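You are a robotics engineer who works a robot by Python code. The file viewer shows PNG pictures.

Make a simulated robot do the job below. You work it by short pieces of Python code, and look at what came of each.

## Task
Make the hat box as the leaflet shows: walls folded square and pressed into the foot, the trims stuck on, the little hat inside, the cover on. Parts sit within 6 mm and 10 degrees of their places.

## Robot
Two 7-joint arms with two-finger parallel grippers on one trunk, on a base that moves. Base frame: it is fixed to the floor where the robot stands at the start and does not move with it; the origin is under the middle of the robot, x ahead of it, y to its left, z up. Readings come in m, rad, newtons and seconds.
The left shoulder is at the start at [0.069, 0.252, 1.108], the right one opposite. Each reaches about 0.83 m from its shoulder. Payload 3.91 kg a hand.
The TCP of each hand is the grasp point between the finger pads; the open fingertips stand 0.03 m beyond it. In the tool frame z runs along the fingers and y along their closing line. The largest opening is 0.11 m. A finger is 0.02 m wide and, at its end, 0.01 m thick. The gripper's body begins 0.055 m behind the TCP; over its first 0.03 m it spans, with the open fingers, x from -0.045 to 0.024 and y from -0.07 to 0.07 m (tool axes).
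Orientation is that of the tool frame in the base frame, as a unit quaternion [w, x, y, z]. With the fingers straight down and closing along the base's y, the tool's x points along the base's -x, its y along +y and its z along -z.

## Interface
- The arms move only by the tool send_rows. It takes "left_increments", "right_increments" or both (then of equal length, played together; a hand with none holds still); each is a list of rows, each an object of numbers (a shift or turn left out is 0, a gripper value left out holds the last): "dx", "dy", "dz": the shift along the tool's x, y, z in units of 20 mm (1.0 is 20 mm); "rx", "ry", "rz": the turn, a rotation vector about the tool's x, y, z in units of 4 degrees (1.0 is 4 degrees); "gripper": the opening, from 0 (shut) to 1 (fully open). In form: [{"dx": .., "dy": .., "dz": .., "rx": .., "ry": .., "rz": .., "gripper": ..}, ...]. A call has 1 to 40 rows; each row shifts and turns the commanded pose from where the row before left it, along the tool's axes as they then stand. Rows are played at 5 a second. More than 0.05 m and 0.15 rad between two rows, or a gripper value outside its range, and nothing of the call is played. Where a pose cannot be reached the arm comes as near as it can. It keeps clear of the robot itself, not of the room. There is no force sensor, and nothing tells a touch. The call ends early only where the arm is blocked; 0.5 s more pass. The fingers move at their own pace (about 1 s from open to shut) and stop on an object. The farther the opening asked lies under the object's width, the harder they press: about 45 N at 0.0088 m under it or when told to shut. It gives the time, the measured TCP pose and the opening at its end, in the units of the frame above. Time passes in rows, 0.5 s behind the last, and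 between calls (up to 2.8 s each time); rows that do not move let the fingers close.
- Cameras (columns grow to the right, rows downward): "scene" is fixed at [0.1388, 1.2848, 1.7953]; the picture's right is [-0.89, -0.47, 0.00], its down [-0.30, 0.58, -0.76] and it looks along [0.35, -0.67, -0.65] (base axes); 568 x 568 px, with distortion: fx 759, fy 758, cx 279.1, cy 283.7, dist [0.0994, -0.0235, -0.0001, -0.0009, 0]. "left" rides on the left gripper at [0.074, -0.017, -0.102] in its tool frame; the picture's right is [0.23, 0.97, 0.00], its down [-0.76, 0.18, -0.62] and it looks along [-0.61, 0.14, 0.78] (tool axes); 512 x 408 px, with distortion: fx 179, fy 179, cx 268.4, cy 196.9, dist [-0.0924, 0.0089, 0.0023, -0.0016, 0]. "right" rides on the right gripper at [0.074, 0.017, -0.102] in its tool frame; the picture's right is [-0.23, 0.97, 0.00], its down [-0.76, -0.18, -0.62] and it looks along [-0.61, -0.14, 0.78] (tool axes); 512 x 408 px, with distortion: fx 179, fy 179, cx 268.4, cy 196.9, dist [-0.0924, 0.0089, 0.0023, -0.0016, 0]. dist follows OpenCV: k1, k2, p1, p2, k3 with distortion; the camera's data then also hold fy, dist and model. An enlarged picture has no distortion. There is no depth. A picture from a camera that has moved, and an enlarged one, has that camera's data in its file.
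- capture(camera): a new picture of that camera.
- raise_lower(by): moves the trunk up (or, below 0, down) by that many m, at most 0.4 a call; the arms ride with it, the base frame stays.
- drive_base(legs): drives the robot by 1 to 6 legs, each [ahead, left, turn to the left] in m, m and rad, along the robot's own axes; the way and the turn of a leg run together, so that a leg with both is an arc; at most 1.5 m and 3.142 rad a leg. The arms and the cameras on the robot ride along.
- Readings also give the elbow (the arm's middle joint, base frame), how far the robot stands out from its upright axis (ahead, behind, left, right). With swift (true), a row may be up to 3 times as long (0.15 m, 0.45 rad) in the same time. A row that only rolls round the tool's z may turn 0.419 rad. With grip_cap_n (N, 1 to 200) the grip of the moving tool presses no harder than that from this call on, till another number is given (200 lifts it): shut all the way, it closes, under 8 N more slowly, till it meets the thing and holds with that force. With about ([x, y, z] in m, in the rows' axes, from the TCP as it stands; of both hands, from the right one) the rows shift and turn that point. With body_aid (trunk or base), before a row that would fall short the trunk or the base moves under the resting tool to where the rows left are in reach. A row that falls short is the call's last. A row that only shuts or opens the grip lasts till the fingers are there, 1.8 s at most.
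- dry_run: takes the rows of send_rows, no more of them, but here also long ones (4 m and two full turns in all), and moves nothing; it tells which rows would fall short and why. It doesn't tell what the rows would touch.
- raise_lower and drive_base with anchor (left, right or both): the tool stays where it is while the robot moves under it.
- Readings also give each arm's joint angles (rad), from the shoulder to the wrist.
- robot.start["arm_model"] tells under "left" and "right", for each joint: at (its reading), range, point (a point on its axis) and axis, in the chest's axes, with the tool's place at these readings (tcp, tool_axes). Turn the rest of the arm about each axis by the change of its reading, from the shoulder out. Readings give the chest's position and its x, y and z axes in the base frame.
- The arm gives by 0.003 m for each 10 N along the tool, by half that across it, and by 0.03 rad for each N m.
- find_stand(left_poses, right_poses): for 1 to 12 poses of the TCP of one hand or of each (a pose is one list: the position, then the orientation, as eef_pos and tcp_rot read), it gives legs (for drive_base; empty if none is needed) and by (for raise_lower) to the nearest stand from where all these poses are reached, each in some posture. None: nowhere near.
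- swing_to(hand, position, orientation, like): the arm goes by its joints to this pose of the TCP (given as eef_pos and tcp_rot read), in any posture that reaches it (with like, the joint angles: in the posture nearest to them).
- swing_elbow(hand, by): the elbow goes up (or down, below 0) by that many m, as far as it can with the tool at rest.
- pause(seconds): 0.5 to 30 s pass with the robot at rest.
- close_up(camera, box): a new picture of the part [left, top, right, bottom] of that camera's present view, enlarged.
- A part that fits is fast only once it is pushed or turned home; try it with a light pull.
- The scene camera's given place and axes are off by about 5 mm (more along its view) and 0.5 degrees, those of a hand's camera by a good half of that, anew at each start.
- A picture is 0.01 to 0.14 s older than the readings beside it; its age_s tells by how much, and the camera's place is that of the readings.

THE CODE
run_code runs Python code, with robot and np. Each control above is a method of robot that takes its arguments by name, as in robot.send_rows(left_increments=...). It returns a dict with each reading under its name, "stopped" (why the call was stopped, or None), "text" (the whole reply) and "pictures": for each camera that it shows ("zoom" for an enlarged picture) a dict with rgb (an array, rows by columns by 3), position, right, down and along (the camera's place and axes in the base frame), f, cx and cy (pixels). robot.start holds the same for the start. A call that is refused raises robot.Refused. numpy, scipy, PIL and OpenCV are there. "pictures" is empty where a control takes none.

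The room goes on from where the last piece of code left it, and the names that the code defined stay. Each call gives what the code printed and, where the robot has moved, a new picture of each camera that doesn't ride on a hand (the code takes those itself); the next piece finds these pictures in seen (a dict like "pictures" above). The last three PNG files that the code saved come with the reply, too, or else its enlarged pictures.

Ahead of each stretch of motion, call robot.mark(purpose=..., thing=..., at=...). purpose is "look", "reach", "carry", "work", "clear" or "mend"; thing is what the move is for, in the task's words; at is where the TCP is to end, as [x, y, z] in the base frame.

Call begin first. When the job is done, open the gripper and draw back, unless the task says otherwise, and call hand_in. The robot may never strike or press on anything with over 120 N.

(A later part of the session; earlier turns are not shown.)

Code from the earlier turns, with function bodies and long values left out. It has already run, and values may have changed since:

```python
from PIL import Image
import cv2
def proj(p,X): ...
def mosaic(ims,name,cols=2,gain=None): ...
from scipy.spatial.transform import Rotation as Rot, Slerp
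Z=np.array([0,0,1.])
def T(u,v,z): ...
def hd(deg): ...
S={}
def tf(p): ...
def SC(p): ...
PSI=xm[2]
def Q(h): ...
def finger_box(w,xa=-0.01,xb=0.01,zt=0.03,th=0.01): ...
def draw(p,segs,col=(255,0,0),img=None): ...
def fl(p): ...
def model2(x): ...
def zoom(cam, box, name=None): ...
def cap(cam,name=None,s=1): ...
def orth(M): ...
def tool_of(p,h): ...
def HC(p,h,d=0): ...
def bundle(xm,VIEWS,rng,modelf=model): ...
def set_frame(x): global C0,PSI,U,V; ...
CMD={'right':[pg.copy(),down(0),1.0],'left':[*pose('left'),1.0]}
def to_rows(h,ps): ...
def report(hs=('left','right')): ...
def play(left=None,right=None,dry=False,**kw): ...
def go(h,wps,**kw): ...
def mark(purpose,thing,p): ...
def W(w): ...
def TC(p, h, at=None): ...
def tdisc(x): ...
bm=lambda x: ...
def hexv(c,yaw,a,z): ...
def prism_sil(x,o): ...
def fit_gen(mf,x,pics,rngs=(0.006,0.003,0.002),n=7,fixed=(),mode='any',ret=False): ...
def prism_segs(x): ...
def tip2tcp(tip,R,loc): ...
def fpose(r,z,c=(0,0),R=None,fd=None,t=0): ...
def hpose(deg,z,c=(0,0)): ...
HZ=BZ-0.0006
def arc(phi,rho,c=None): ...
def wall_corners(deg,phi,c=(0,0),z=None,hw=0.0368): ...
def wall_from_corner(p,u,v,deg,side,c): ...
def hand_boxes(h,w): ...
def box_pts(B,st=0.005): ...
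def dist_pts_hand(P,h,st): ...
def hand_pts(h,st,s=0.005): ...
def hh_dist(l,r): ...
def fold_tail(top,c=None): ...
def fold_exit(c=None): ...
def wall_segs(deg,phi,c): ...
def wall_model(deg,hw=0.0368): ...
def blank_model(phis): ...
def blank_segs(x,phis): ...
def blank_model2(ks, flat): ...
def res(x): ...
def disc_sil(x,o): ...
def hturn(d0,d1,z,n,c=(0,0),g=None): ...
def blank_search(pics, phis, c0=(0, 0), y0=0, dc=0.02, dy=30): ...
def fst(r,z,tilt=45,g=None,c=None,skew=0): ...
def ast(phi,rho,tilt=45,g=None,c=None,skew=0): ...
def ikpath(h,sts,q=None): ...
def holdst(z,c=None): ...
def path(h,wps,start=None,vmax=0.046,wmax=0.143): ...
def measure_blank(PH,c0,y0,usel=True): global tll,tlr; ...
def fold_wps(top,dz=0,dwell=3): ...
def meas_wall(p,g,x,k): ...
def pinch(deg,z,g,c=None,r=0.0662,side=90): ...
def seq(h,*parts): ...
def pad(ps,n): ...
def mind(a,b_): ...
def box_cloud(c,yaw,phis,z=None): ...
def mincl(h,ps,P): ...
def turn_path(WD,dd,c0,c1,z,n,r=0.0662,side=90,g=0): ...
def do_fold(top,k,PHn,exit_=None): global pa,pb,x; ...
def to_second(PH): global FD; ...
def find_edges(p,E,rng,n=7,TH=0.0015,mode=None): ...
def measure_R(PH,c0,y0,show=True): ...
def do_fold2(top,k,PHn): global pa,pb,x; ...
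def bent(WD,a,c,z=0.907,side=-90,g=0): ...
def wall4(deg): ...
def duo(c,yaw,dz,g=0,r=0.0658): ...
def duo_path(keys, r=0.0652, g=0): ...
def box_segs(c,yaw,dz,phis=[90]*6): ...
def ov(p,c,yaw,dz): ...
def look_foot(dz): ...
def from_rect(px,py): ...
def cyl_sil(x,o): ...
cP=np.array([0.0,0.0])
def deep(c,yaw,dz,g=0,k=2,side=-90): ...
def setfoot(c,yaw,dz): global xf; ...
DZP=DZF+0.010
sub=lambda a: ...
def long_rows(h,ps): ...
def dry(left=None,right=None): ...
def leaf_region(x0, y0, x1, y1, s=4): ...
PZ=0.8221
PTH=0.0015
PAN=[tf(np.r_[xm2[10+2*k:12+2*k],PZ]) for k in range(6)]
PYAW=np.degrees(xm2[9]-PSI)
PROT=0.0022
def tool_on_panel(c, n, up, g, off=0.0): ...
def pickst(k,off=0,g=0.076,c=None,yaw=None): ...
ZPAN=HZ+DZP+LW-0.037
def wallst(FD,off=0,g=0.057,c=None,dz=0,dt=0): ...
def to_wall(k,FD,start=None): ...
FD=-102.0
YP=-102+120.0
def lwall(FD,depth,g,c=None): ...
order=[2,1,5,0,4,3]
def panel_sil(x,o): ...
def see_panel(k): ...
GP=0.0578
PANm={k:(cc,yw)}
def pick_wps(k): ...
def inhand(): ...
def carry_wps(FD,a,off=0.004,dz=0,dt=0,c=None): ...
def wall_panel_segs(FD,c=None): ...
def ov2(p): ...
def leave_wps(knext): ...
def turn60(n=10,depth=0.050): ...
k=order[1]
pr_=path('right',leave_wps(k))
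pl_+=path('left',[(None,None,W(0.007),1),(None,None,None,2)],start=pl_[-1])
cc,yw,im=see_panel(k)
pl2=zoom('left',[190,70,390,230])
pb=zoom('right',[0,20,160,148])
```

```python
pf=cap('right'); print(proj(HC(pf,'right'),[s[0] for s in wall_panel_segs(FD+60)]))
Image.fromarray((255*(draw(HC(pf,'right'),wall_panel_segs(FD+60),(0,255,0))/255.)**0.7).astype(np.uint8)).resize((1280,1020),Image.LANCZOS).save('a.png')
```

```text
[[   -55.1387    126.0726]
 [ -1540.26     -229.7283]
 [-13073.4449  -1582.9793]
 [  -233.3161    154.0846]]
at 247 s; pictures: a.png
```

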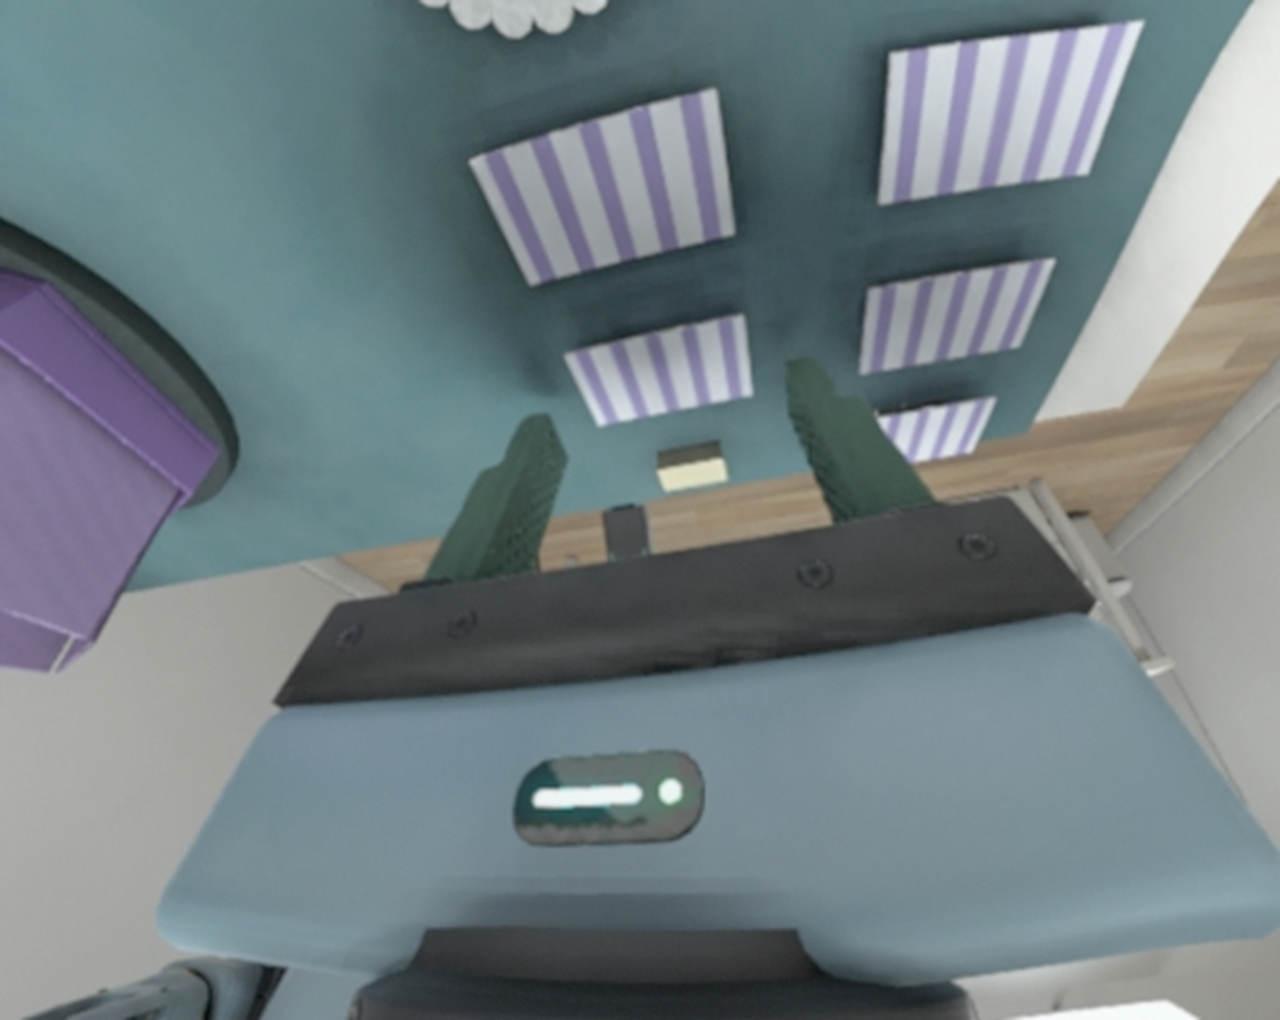

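```python
pr_=path('right',pick_wps(k)); mark('reach','striped panel',pickst(k)[0]); r=play(right=pr_)
xh,im=inhand()
mark('carry','striped panel',wallst(FD)[0])
r=go('right',carry_wps(FD,CMD['right'],dz=-xh[0])[:2])
pb=zoom('right',[260,50,400,162]); pb2=zoom('right',[165,40,395,223])
mosaic([cv2.resize(i,None,fx=1.5,fy=1.5,interpolation=cv2.INTER_CUBIC) for i in[draw(TC(pb,'right'),wall_panel_segs(FD+60),(0,255,0)),pb['rgb'],ov2(TC(pb2,'right')),im]],'a.png',gain=0.7)
```

```text
t 250.2
right at [-0.0655 -0.2487  0.8771] err mm [ 0.5  0.6 -0.9] rot err deg [-0.28  0.12  0.  ] grip 0.0594 q [ 2.14  0.87 -1.85  1.84 -1.37  1.5   0.94]
in hand mm [ 0.   0.2 -0.1] deg [1.5 0.  0.3] 44 0.07
t 254.4
right at [-0.0258 -0.1247  0.8681] err mm [ 0.8  0.1 -2.1] rot err deg [0.08 0.16 0.24] grip 0.0594 q [ 1.27  0.98 -1.15  1.84 -0.74  0.56 -1.42]
at 254 s; pictures: scene, a.png
```

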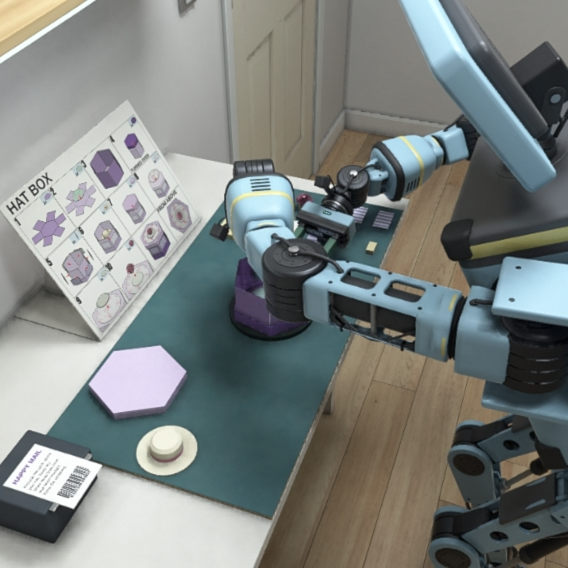

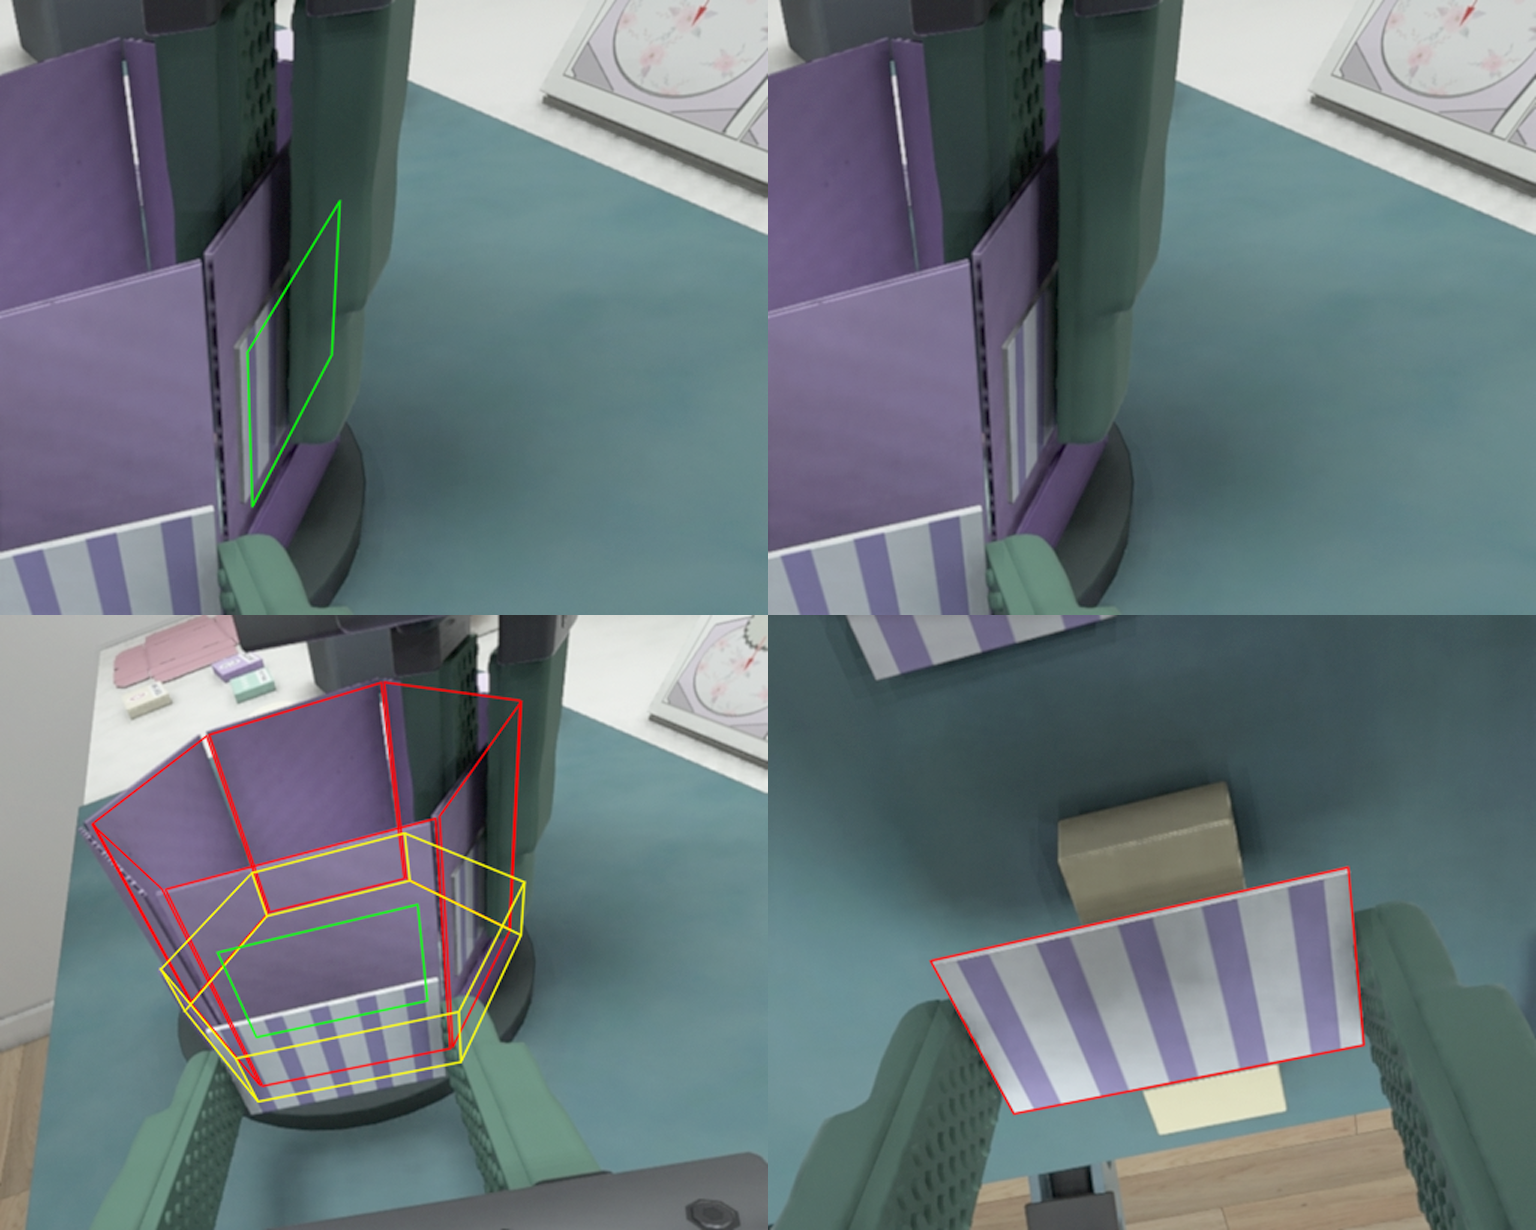

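```python
def return_wps(g0=0.028):
    return [(None,None,W(g0),2),(*lwall(FD+60,-0.012,g0),5),(*lwall(FD,-0.012,g0),9),(*lwall(FD,0.012,g0),3)]
DT=-0.001
pl_=path('left',return_wps())
pr_=path('right',[(None,None,None,len(pl_)-5),(*wallst(FD,0.004,GP,dz=0.0,dt=DT),5)])
P=box_cloud(cP,YP,[89]*6,HZ+DZP); print(len(pl_),mind(pl_,pr_),mincl('left',pl_,P))
mark('carry','striped panel',pr_[-1][0])
r=play(left=pl_,right=pr_)
def wall_fit(p):
    # target wall: top edge and both side edges, plus the foot's lower front edge
    def mf(x,o):
        c=cP+x[0]*np.array([np.cos(np.radians(FD+90)),np.sin(np.radians(FD+90))])+x[1]*np.array([np.cos(np.radians(FD)),np.sin(np.radians(FD))])
        w=wall_corners(FD,89.3,c,HZ+DZP+x[2]); w=[q+hd(FD)*0.0007 for q in w]
        return [(w[1]+(w[0]-w[1])*0.35,w[1],-hd(FD+90)),(w[2]+(w[3]-w[2])*0.35,w[2],hd(FD+90)),(w[1],w[1]+(w[2]-w[1])*0.28,Z),(w[2],w[2]+(w[1]-w[2])*0.28,Z)]
    x,n,e=fit_gen(mf,[DT,0,0.001],[p],rngs=(0.0025,0.0015),n=9,fixed=(1,)); return x,n,e
def check_wall():
    global xh,xw
    xh,im=inhand()
    pb=zoom('right',[165,70,365,230]); pl2=zoom('left',[150,20,430,243]); p=TC(pb,'right')
    xw,n,e=wall_fit(p); print('wall dt,dz mm',(xw[[0,2]]*1000).round(1),n,e)
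    mosaic([cv2.resize(i,None,fx=1.5,fy=1.5,interpolation=cv2.INTER_CUBIC) for i in[draw(p,wall_panel_segs(FD+60),(0,255,0),ov2(p)),pb['rgb']]]+[ov2(TC(pl2,'left')),pl2['rgb']],'a.png',gain=0.7)
check_wall()
```

```text
21 21.7 [8, 13, 13, 13, 13, 15, 18, 17, 15, 13, 12, 12, 12, 12, 13, 15, 17, 18, 15, 13, 13]
t 259.5
left at [-0.0157 -0.0646  0.919 ] err mm [-2.1 -0.3  1. ] rot err deg [-0.11  0.12 -0.08] grip 0.0283 q [ 2.04 -0.01 -1.56  1.32 -1.6   1.57  1.12]
right at [-0.0203 -0.0935  0.8696] err mm [ 0.7  0.9 -0.6] rot err deg [ 0.13 -0.02  0.16] grip 0.0594 q [ 1.32  0.91 -1.21  1.83 -0.81  0.5  -1.35]
in hand mm [-0.2  0.3 -0.4] deg [1.5 0.1 0.3] 38 0.05
wall dt,dz mm [-1.   1.8] 31 0.3
at 260 s; pictures: scene, a.png
```

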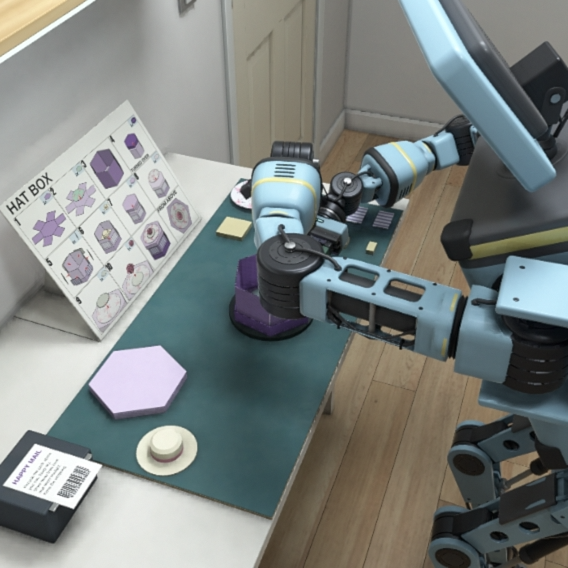

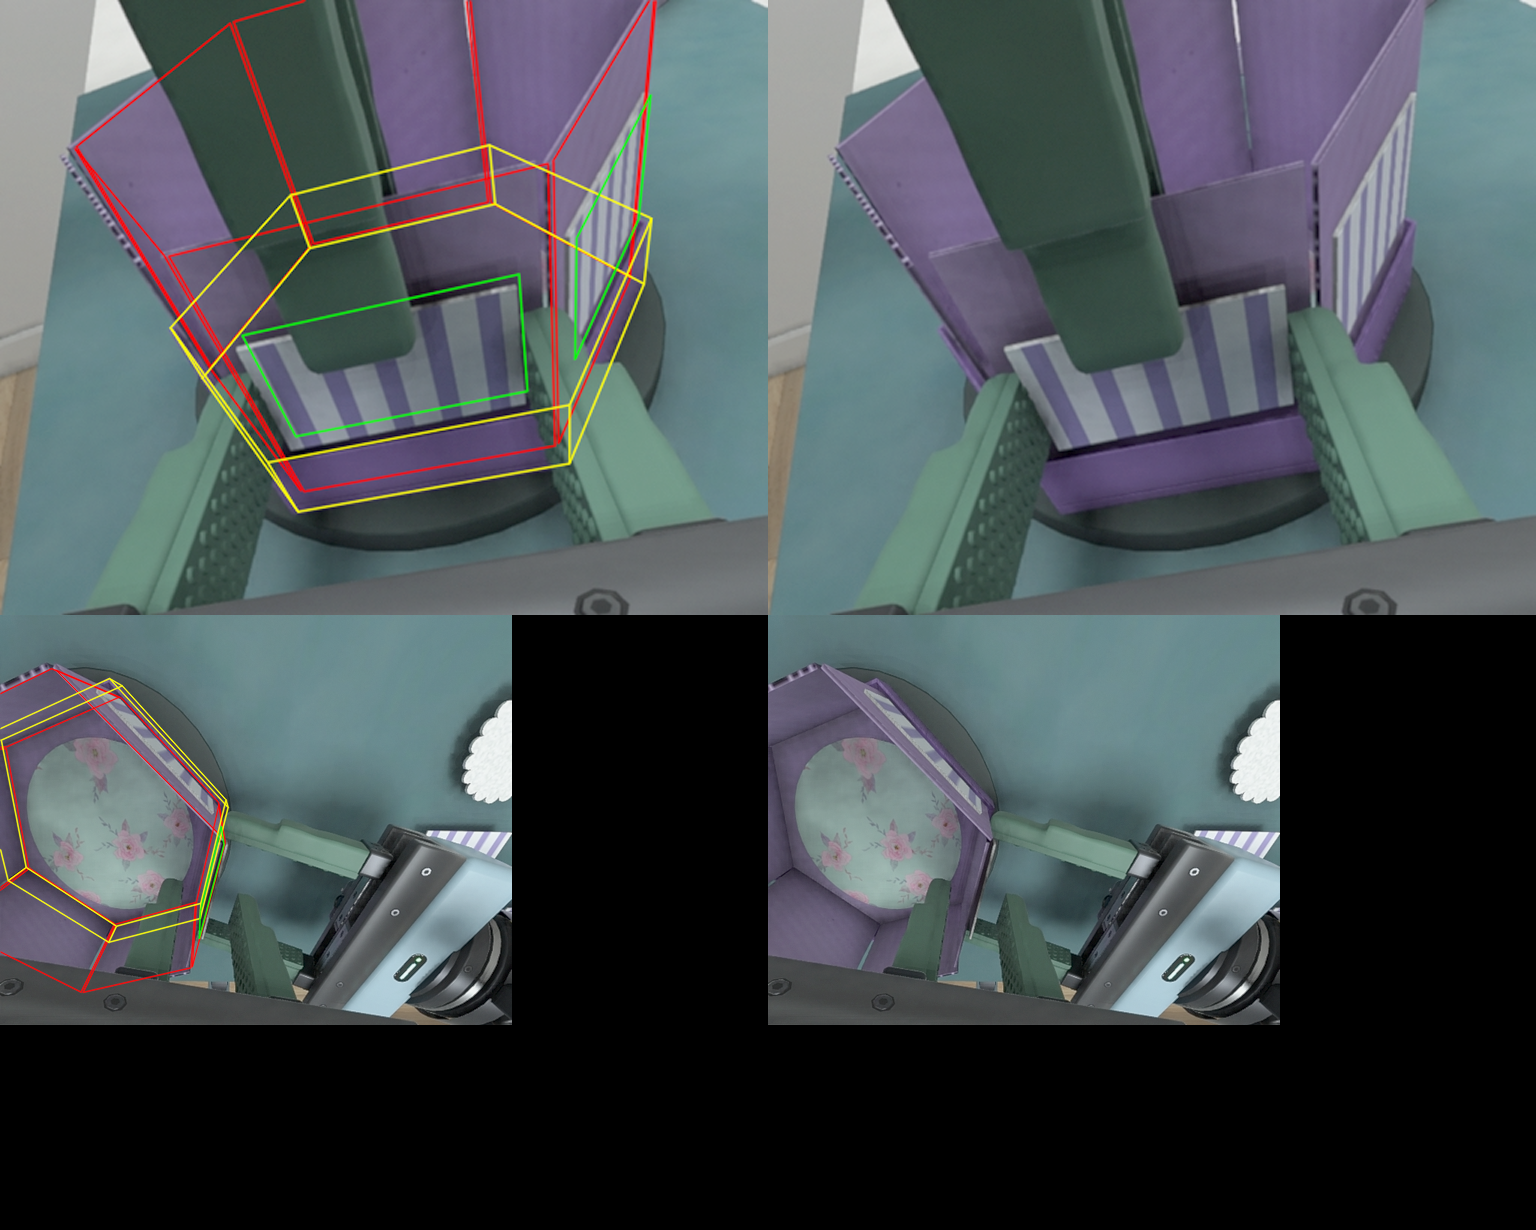

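```python
def press_panel():
    dt=float(np.clip(xw[0],-0.004,0.004)); dz=float(np.clip(0.5*xw[2]-xh[0]-0.0005,-0.003,0.003))
    pl_=path('left',[(*lwall(FD,0.050,0.028),5),(None,None,W(0.008),2),(None,None,0,2),(None,None,None,2)])
    pr_=path('right',[(*wallst(FD,0.0026,GP,dz=dz,dt=dt+xh[1]),3)])
    mark('work','striped panel',pl_[-1][0])
    play(left=pl_,right=pr_)
    global pp
    pp=zoom('right',[165,70,365,230]); Image.fromarray((255*(np.hstack([ov2(TC(pp,'right')),pp['rgb']])/255.)**0.7).astype(np.uint8)).save('p.png')
    assert S['left_grip_width']<0.003
def next_panel(k):
    global DT
    pr_=path('right',leave_wps(k))
    pl_=[tuple(CMD['left'])]*5+turn60(); pl_+=path('left',[(None,None,W(0.028),2),(*lwall(FD+60,-0.012,0.028),5)],start=pl_[-1])
    print('apart',mind(pl_,pr_))
    mark('reach','striped panel',pickst(k)[0])
    play(left=pl_,right=pr_)
    cc,yw,im=see_panel(k); assert np.abs(cc-PAN[k]).max()<0.003; PANm[k]=(cc,yw)
    pr_=path('right',pick_wps(k))
    pl_=path('left',[(*lwall(FD,-0.012,0.028),9)])
    mark('carry','striped panel',wallst(FD)[0])
    pr_+=path('right',carry_wps(FD,pr_[-1],dt=DT),start=pr_[-1])
    pl_+=path('left',[(*lwall(FD,0.012,0.028),4)],start=pl_[-1])
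    print('apart',mind(pl_,pr_),len(pr_))
    play(left=pl_,right=pr_)
    check_wall()
press_panel(); next_panel(order[2])
```

```text
t 263.1
left at [-0.0149 -0.0618  0.8802] err mm [-1.2  2.5  0.2] rot err deg [ 0.23  0.11 -0.08] grip 0.0014 q [ 1.98 -0.01 -1.6   1.31 -1.65  1.52  1.11]
right at [-0.0199 -0.093   0.8693] err mm [ 0.6  0.  -1.5] rot err deg [ 0.26 -0.02  0.26] grip 0.0593 q [ 1.34  0.91 -1.24  1.83 -0.78  0.49 -1.37]
apart 24.6
t 268.8
left at [ 0.0478 -0.0431  0.9423] err mm [-1.1  0.9  0.3] rot err deg [0.   0.   0.14] grip 0.0282 q [ 2.06 -0.05 -1.51  1.06 -1.6   1.62  1.93]
right at [-0.1241 -0.349   0.868 ] err mm [0.8 1.  0.5] rot err deg [-0.01  0.02  0.11] grip 0.0766 q [ 1.98  1.23 -1.68  2.02 -1.49  1.6   0.79]
panel 5 [-0.2887  0.2573 -0.008 ] -0.33 31 0.03
apart 21.7 35
t 276.1
left at [-0.0129 -0.063   0.9166] err mm [ 0.8  1.4 -1.4] rot err deg [-0.11  0.    0.03] grip 0.0282 q [ 2.02 -0.01 -1.54  1.32 -1.62  1.59  1.11]
right at [-0.0193 -0.0932  0.8702] err mm [ 1.8  1.1 -0. ] rot err deg [-0.16  0.05  0.15] grip 0.0587 q [ 1.34  0.92 -1.23  1.84 -0.79  0.48 -1.35]
Traceback (most recent call last):
  File "code98", line 18, in check_wall
    xh,im=inhand()
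          ~~~~~~^^
  File "code92", line 12, in inhand
    x,n,e=fit_gen(mf,[0,0,PZ,0,0,0],[p],rngs=(0.003,0.0015,0.001),mode='any',n=11); print('in hand mm',((x[:3]-[0,0,PZ])*1000).round(1),'deg',np.degrees(x[3:]).round(1),n,e)
          ~~~~~~~^^^^^^^^^^^^^^^^^^^^^^^^^^^^^^^^^^^^^^^^^^^^^^^^^^^^^^^^^^^^^^^^^
  File "code28", line 23, in fit_gen
    s=least_squares(res,x[fr],loss='cauchy',x_scale=1e-3); x[fr]=s.x
  File "code28", line 22, in res
    return np.concatenate(out)
           ~~~~~~~~~~~~~~^^^^^
ValueError: need at least one array to concatenate
at 276 s; pictures: scene, p.png
```

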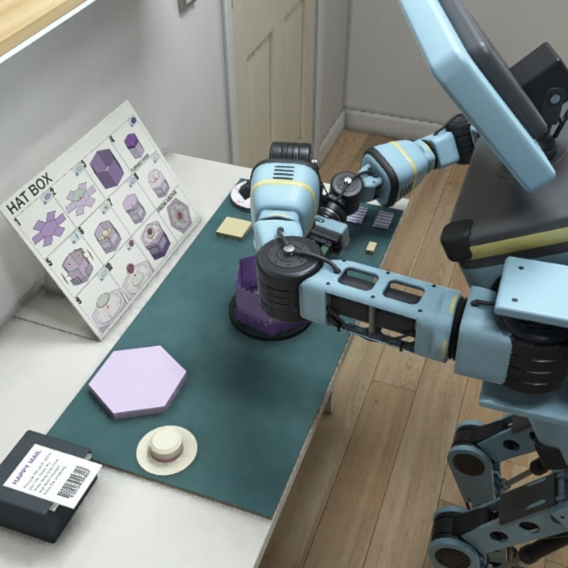

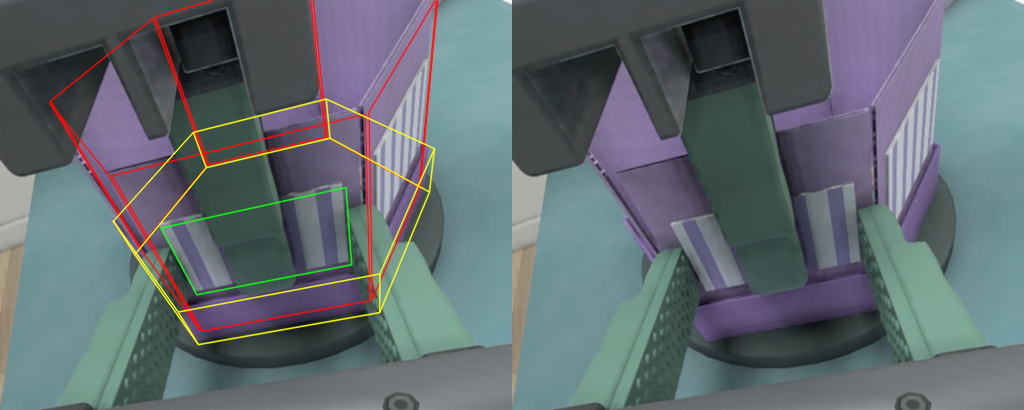

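```python
report()
p=zoom('scene',[300,150,430,290],'a.png')
pr=cap('right','b.png',2)
pl=cap('left','c.png',2)
```

```text
left at [-0.0129 -0.063   0.9166] err mm [ 0.8  1.4 -1.4] rot err deg [-0.11  0.    0.03] grip 0.0282 q [ 2.02 -0.01 -1.54  1.32 -1.62  1.59  1.11]
right at [-0.0193 -0.0932  0.8702] err mm [ 1.8  1.1 -0. ] rot err deg [-0.16  0.05  0.15] grip 0.0587 q [ 1.34  0.92 -1.23  1.84 -0.79  0.48 -1.35]
at 276 s; pictures: a.png, b.png, c.png
```

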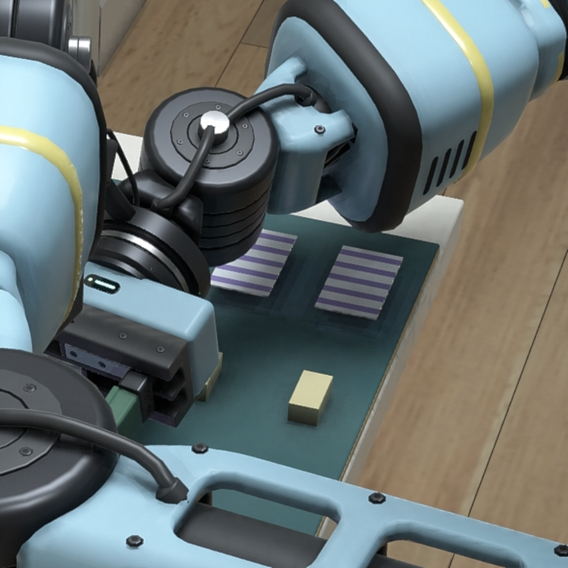

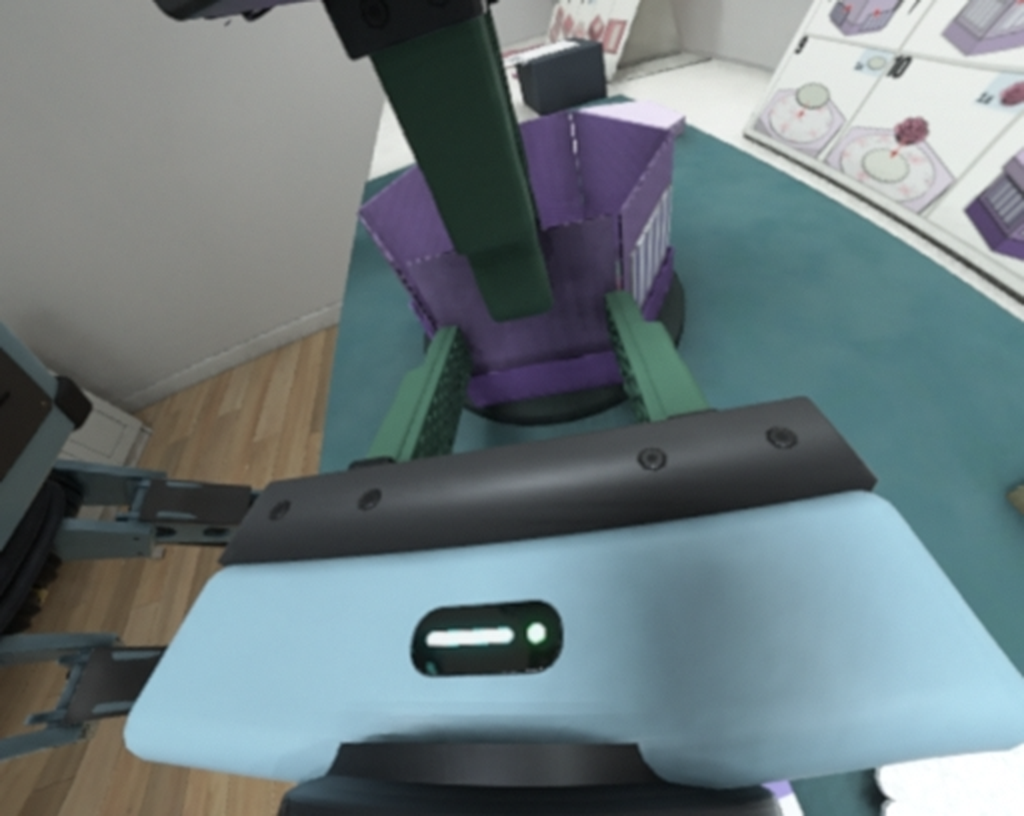

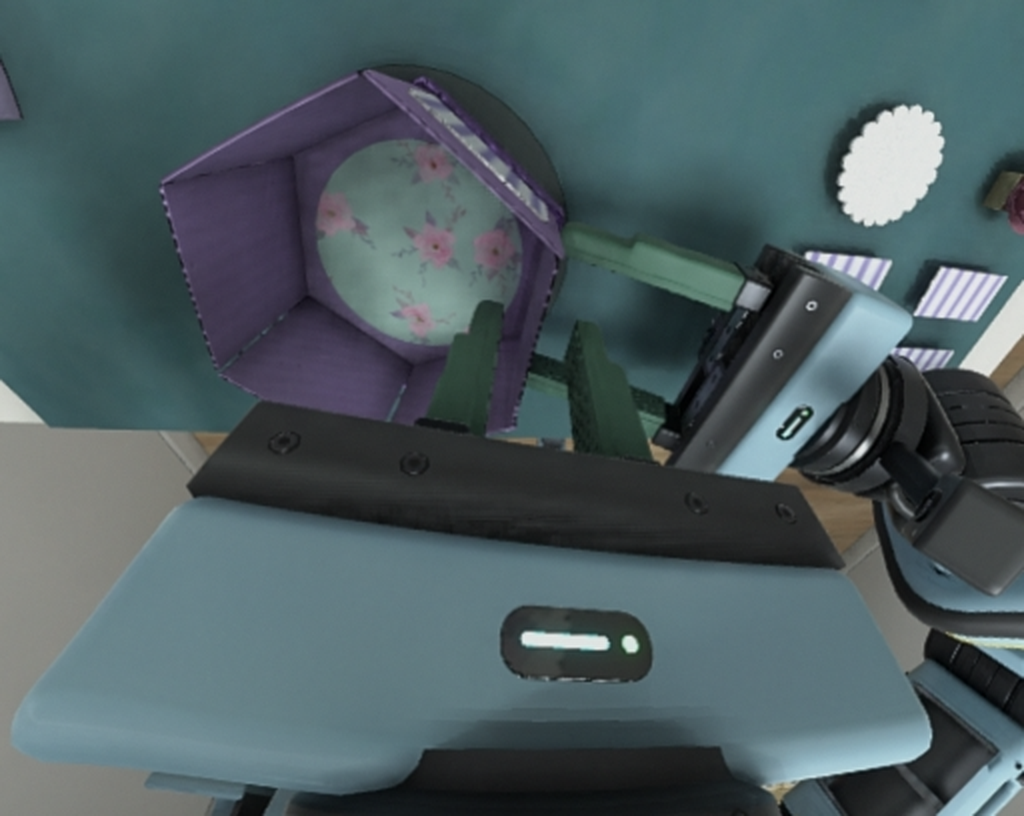

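```python
import inspect
print(PYAW,PSI,PTH,PROT,GP,DT,FD)
z=zoom('scene',[350,195,400,245]); p=SC(z)
ims=[]
for k in (5,4):
    c=PAN[k]
    x,n,e=fit_gen(panel_sil,[*T(*c)[:2],PSI,PZ],[p],rngs=(0.004,0.002,0.001),mode='red',n=11,fixed=[3]); cc=tf(np.r_[x[:2],x[3]]); print('panel',k,(cc-c)*1000,np.degrees(x[2]-PSI).round(2),n,e)
    ims.append(draw(p,[e_[:2] for e_ in panel_sil(x,None)]))
mosaic(ims,'a.png')
```

```text
0.07422842582519786 0.13392913675726714 0.0015 0.0022 0.0578 -0.001 -102.0
panel 5 [-0.1736  0.13    0.    ] 0.03 26 0.04
panel 4 [-0.2914  0.1363  0.    ] 0.1 18 0.03
at 276 s; pictures: a.png
```

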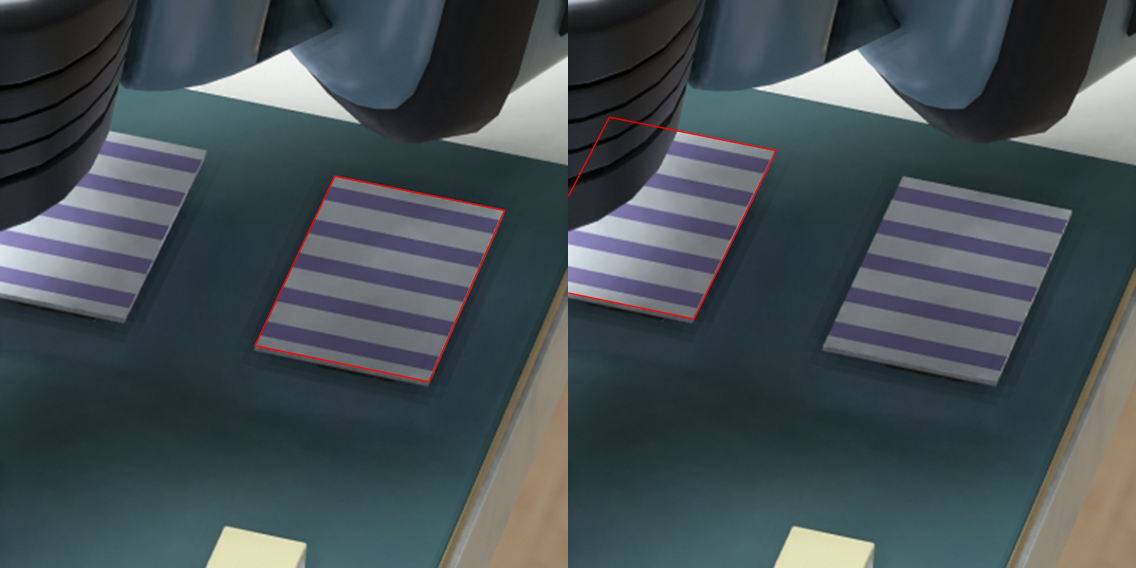

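```python
def grab_wps(k,off=-0.0012):
    c,y=PANm[k]
    return [(*pickst(k,off,0.076,c,y),4),(None,None,W(GP),1),(None,None,None,2)]
a=wallst(FD,0.04,0.076); b_=pickst(5,0.02)
wps=[(*a,3),((a[0]+b_[0])/2+Z*0.025,Slerp([0,1],Rot.from_matrix([a[1],b_[1]]))(0.5).as_matrix(),None,7),(*b_,8)]+grab_wps(5)
pr_=path('right',wps)
# open in one step at the start (nothing is held)
pr_=[(p,R,(W(0.076) if i<3 else g)) for i,(p,R,g) in enumerate(pr_)]
print(len(pr_),mind([tuple(CMD['left'])]*len(pr_),pr_))
mark('mend','striped panel',pr_[-1][0])
play(right=pr_)
x,im=inhand(); mosaic([im],'a.png')
```

```text
30 30.8
t 283.8
right at [-0.1245 -0.3491  0.8464] err mm [0.7 0.7 0.1] rot err deg [ 0.11  0.15 -0.3 ] grip 0.0592 q [ 1.98  1.23 -1.69  2.02 -1.51  1.57  0.79]
in hand mm [-0.7  0.3  0. ] deg [ 1.7 -0.1  0.2] 44 0.07
at 284 s; pictures: scene, a.png
```

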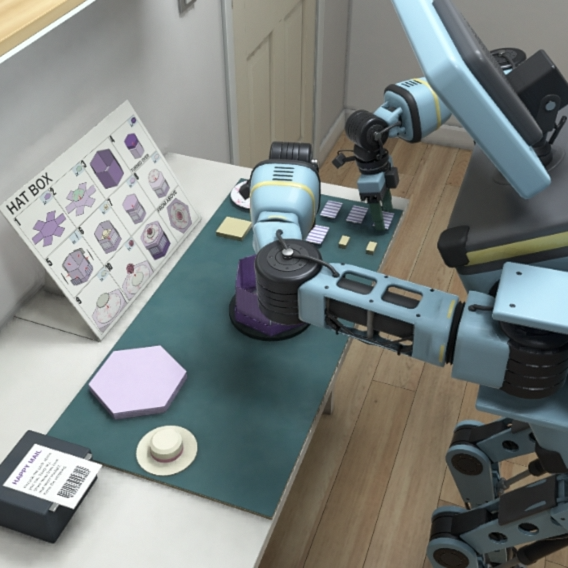

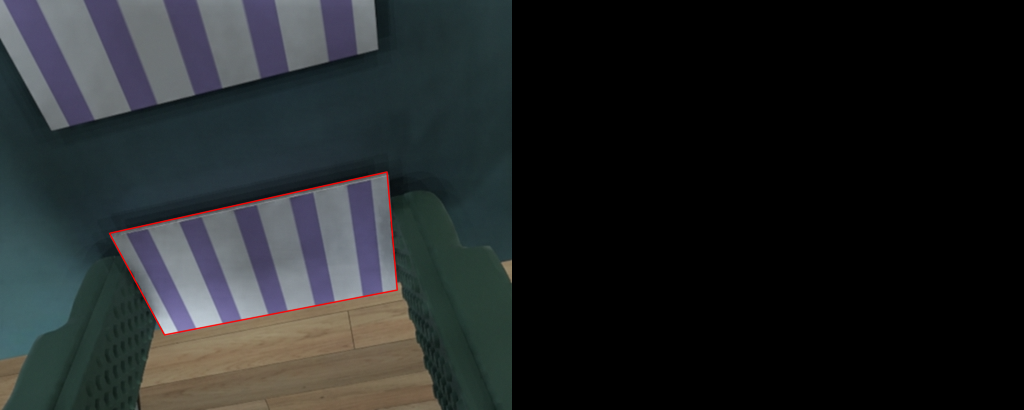

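```python
z1=zoom('right',[205,140,265,200]); z2=zoom('right',[280,125,340,185])
mosaic([z1['rgb'],z2['rgb']],'a.png',gain=0.6)
for i in range(3):
    cap('right'); print(S['right_grip_width'])
```

```text
0.0592
0.0592
0.0592
at 284 s; pictures: a.png
```

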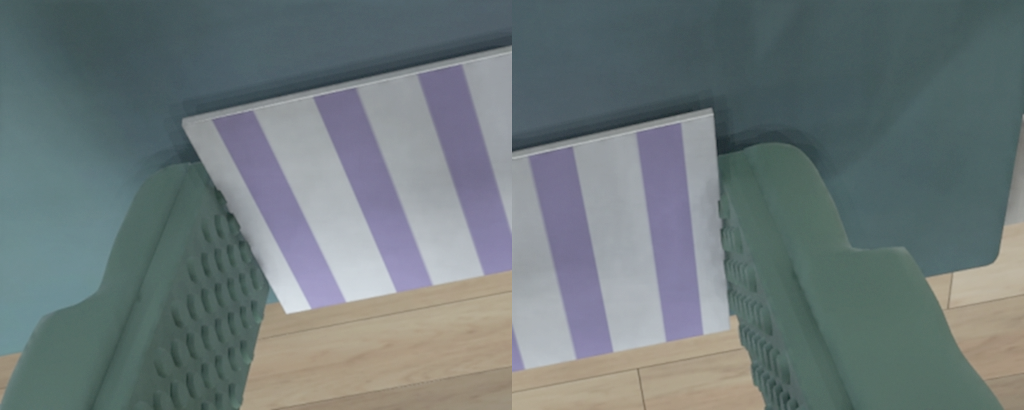

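```python
c,y=PANm[5]
mark('carry','striped panel',wallst(FD)[0])
go('right',[(*pickst(5,0.03,GP,c,y),3)])
x,im=inhand(); mosaic([im],'b.png')
assert abs(x[2]-PZ)<0.004 and np.abs(x[:2]).max()<0.004 and np.abs(x[3:]).max()<0.15
pr_=path('right',carry_wps(FD,CMD['right'],dt=DT))
print('apart',mind([tuple(CMD['left'])]*len(pr_),pr_))
play(right=pr_)
check_wall()
```

```text
t 284.8
right at [-0.1241 -0.3491  0.8774] err mm [ 1.1  0.6 -0.1] rot err deg [ 0.11  0.15 -0.3 ] grip 0.0592 q [ 2.02  1.24 -1.65  2.04 -1.46  1.64  0.8 ]
in hand mm [-0.7  0.2  0.2] deg [ 1.5 -0.1  0.4] 44 0.07
apart 21.7
t 290.0
right at [-0.0205 -0.0941  0.8703] err mm [0.6 0.3 0.1] rot err deg [ 0.28  0.16 -0.02] grip 0.0592 q [ 1.37  0.93 -1.24  1.85 -0.78  0.48 -1.35]
in hand mm [-0.8  0.3  0.1] deg [ 1.9 -0.3  0.4] 38 0.06
wall dt,dz mm [-1.1  0.8] 36 0.25
at 290 s; pictures: scene, b.png, a.png
```

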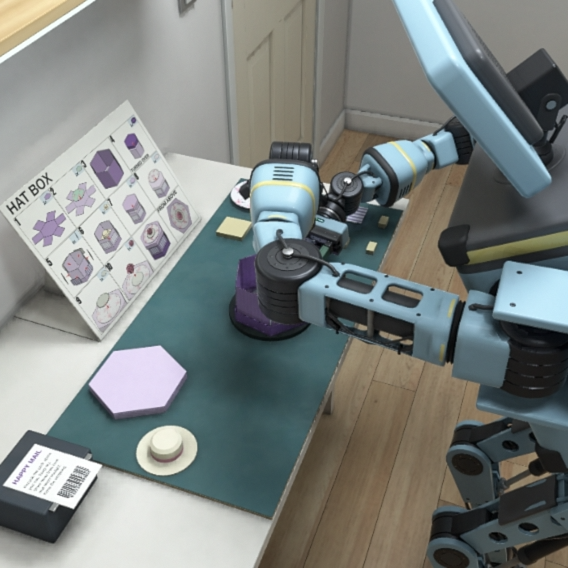

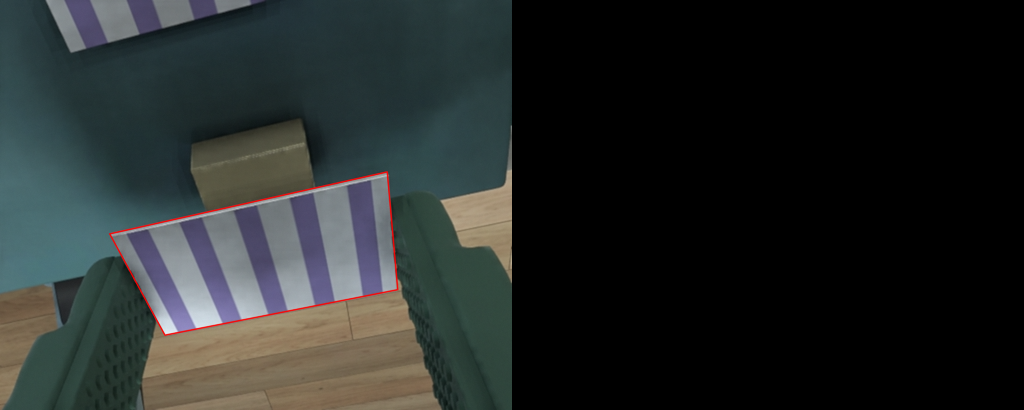

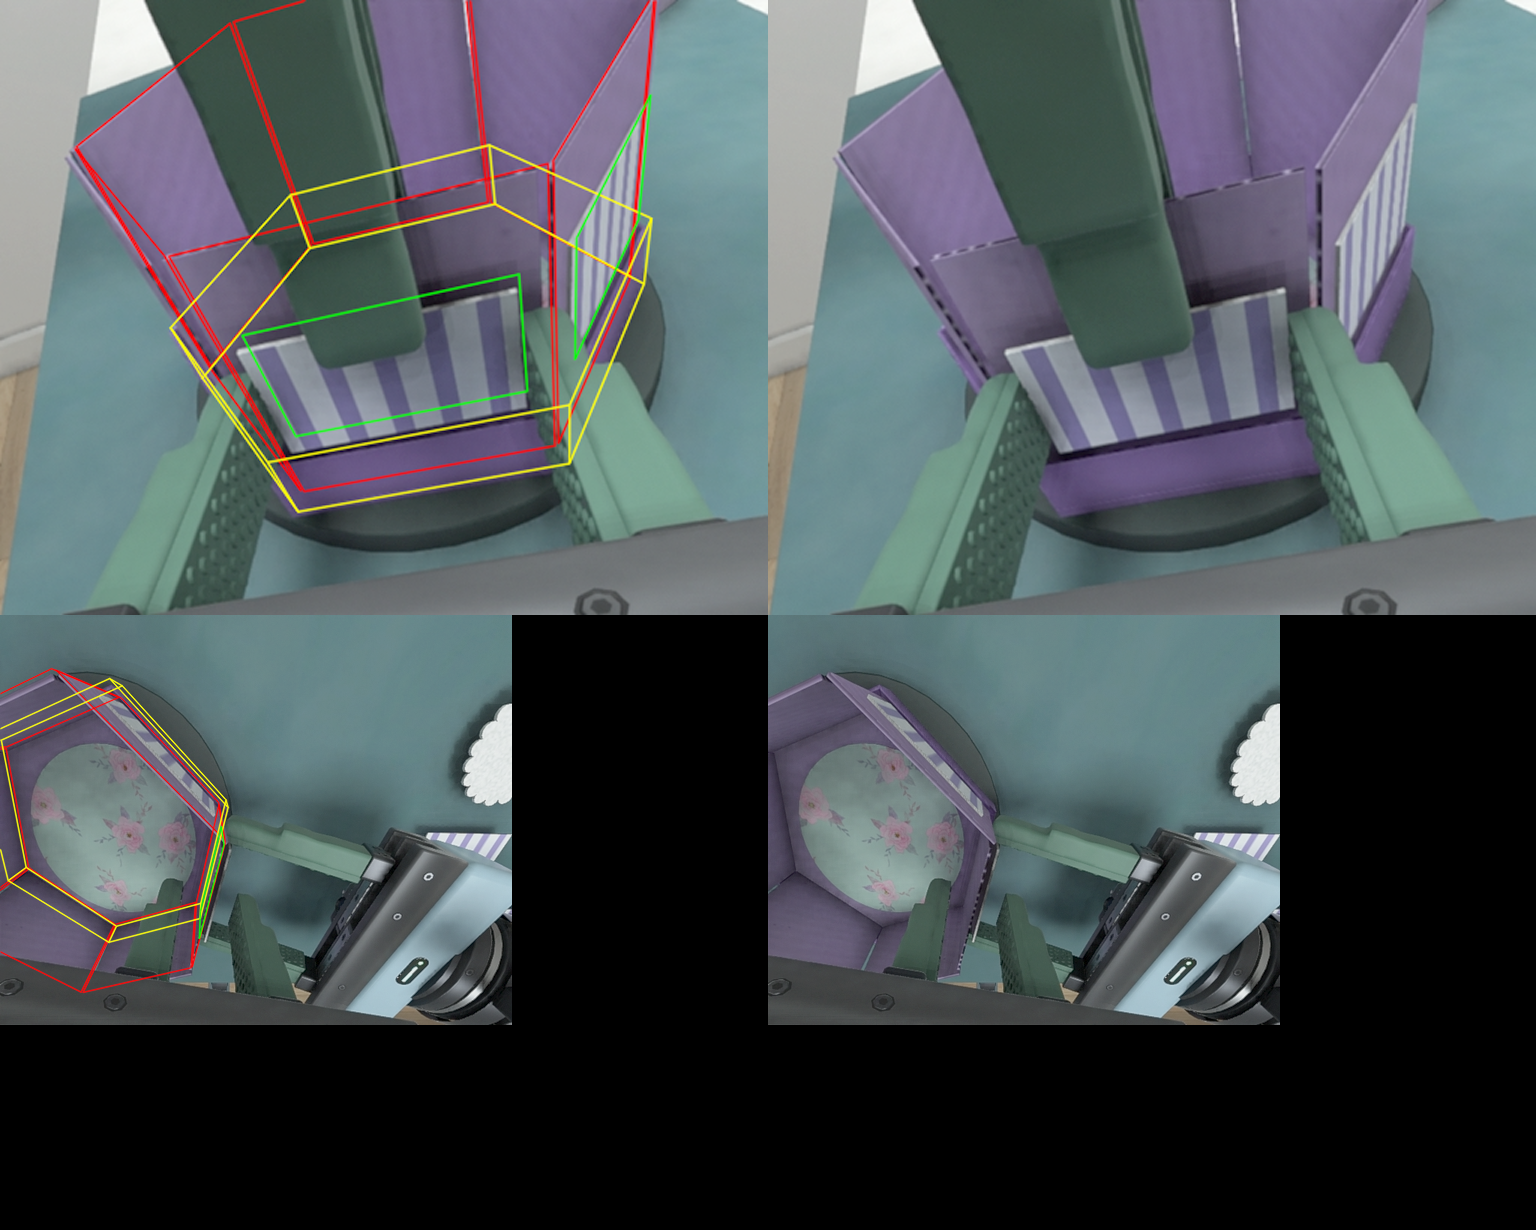

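```python
press_panel()
```

```text
t 293.5
left at [-0.0149 -0.064   0.8789] err mm [-1.2  0.3 -1.1] rot err deg [-0.11  0.   -0.08] grip 0.0017 q [ 1.99 -0.01 -1.57  1.32 -1.66  1.55  1.12]
right at [-0.0193 -0.0943  0.871 ] err mm [ 1.2 -1.3  0.1] rot err deg [ 0.15  0.17 -0.12] grip 0.0595 q [ 1.37  0.93 -1.24  1.85 -0.78  0.48 -1.35]
at 294 s; pictures: scene, p.png
```

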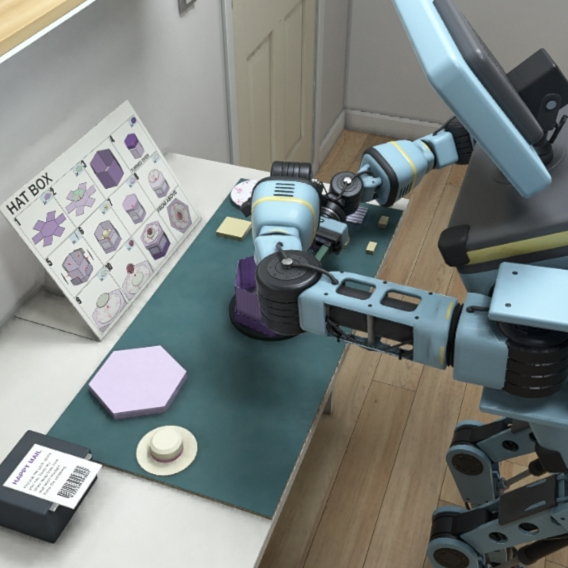

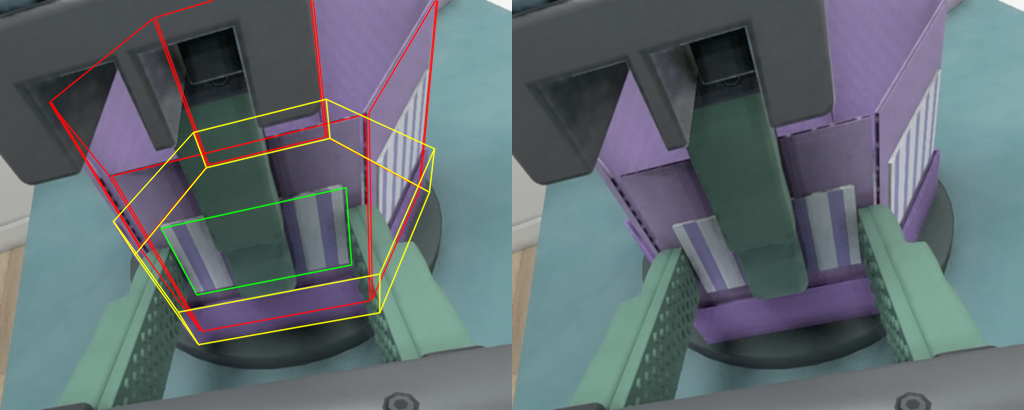

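```python
def next_a(k):
    PANm[k]=(PAN[k]+np.array([-0.0005,0.0004,0.0002]),0.0)
    pr_=path('right',[(None,None,W(0.076),1),(None,None,None,1)]+leave_wps(k)[2:]+grab_wps(k))
    pl_=[tuple(CMD['left'])]*5+turn60(); pl_+=path('left',[(None,None,W(0.028),2),(*lwall(FD+60,-0.012,0.028),5)],start=pl_[-1])
    print('apart',mind(pl_,pr_),len(pl_),len(pr_))
    mark('reach','striped panel',pickst(k)[0])
    play(left=pl_,right=pr_)
    x,im=inhand(); mosaic([im],'b.png')
    assert S['right_grip_width']>0.0589 and -0.0005<x[2]-PZ<0.004 and np.abs(x[:2]).max()<0.004 and np.abs(x[3:]).max()<0.1
def next_b(k):
    c,y=PANm[k]
    pr_=path('right',[(*pickst(k,0.03,GP,c,y),3)])
    pr_+=path('right',carry_wps(FD,pr_[-1],dt=DT),start=pr_[-1])
    pl_=path('left',[(*lwall(FD,-0.012,0.028),9),(*lwall(FD,0.012,0.028),4)])
    print('apart',mind(pl_,pr_),len(pr_))
    mark('carry','striped panel',wallst(FD)[0])
    play(left=pl_,right=pr_)
    check_wall()
next_a(0)
```

```text
apart 27.4 22 32
t 302.2
left at [ 0.0463 -0.0417  0.9421] err mm [-2.6  2.3  0.1] rot err deg [-0.1  -0.05 -0.02] grip 0.0282 q [ 2.08 -0.04 -1.48  1.08 -1.62  1.65  1.95]
right at [-0.0041 -0.25    0.8473] err mm [ 1.5 -0.4  0.8] rot err deg [ 0.04  0.03 -0.31] grip 0.0595 q [ 2.14  0.74 -1.89  1.57 -1.34  1.48  0.78]
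in hand mm [-0.2  0.3  0.7] deg [ 1.7 -0.1  0.1] 44 0.05
at 302 s; pictures: scene, b.png
```

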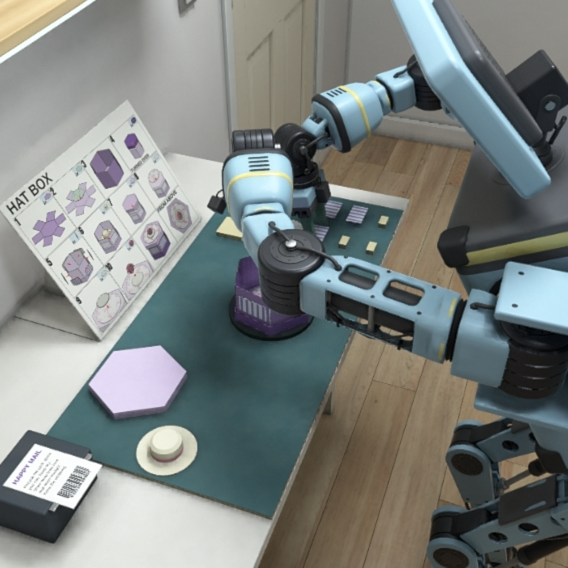

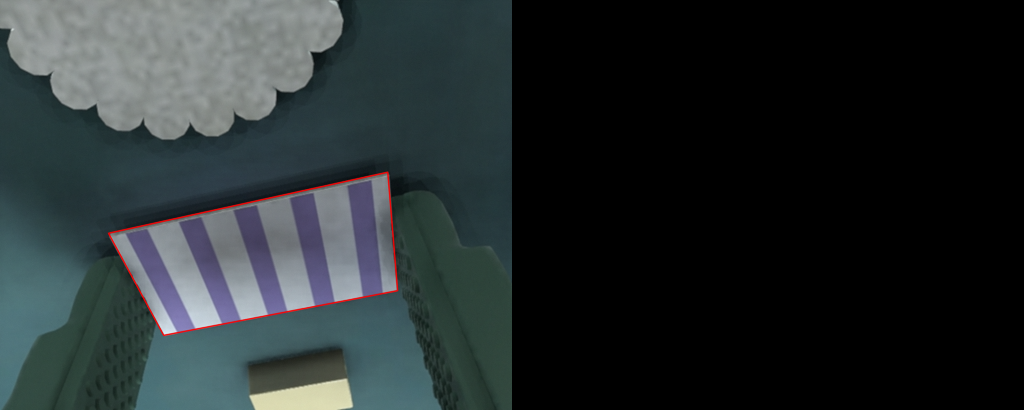

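```python
next_b(0)
```

```text
apart 21.7 27
t 307.9
left at [-0.0138 -0.0638  0.9192] err mm [-0.1  0.6  1.2] rot err deg [-0.11  0.12 -0.31] grip 0.0282 q [ 2.04 -0.01 -1.51  1.33 -1.63  1.62  1.13]
right at [-0.0205 -0.094   0.8714] err mm [0.6 0.4 1.2] rot err deg [ 0.02  0.17 -0.22] grip 0.0595 q [ 1.38  0.93 -1.24  1.86 -0.79  0.48 -1.34]
in hand mm [-0.5  0.4  0.4] deg [ 1.8 -0.3  0.4] 38 0.06
wall dt,dz mm [-1.5  1. ] 36 0.16
at 308 s; pictures: scene, a.png
```

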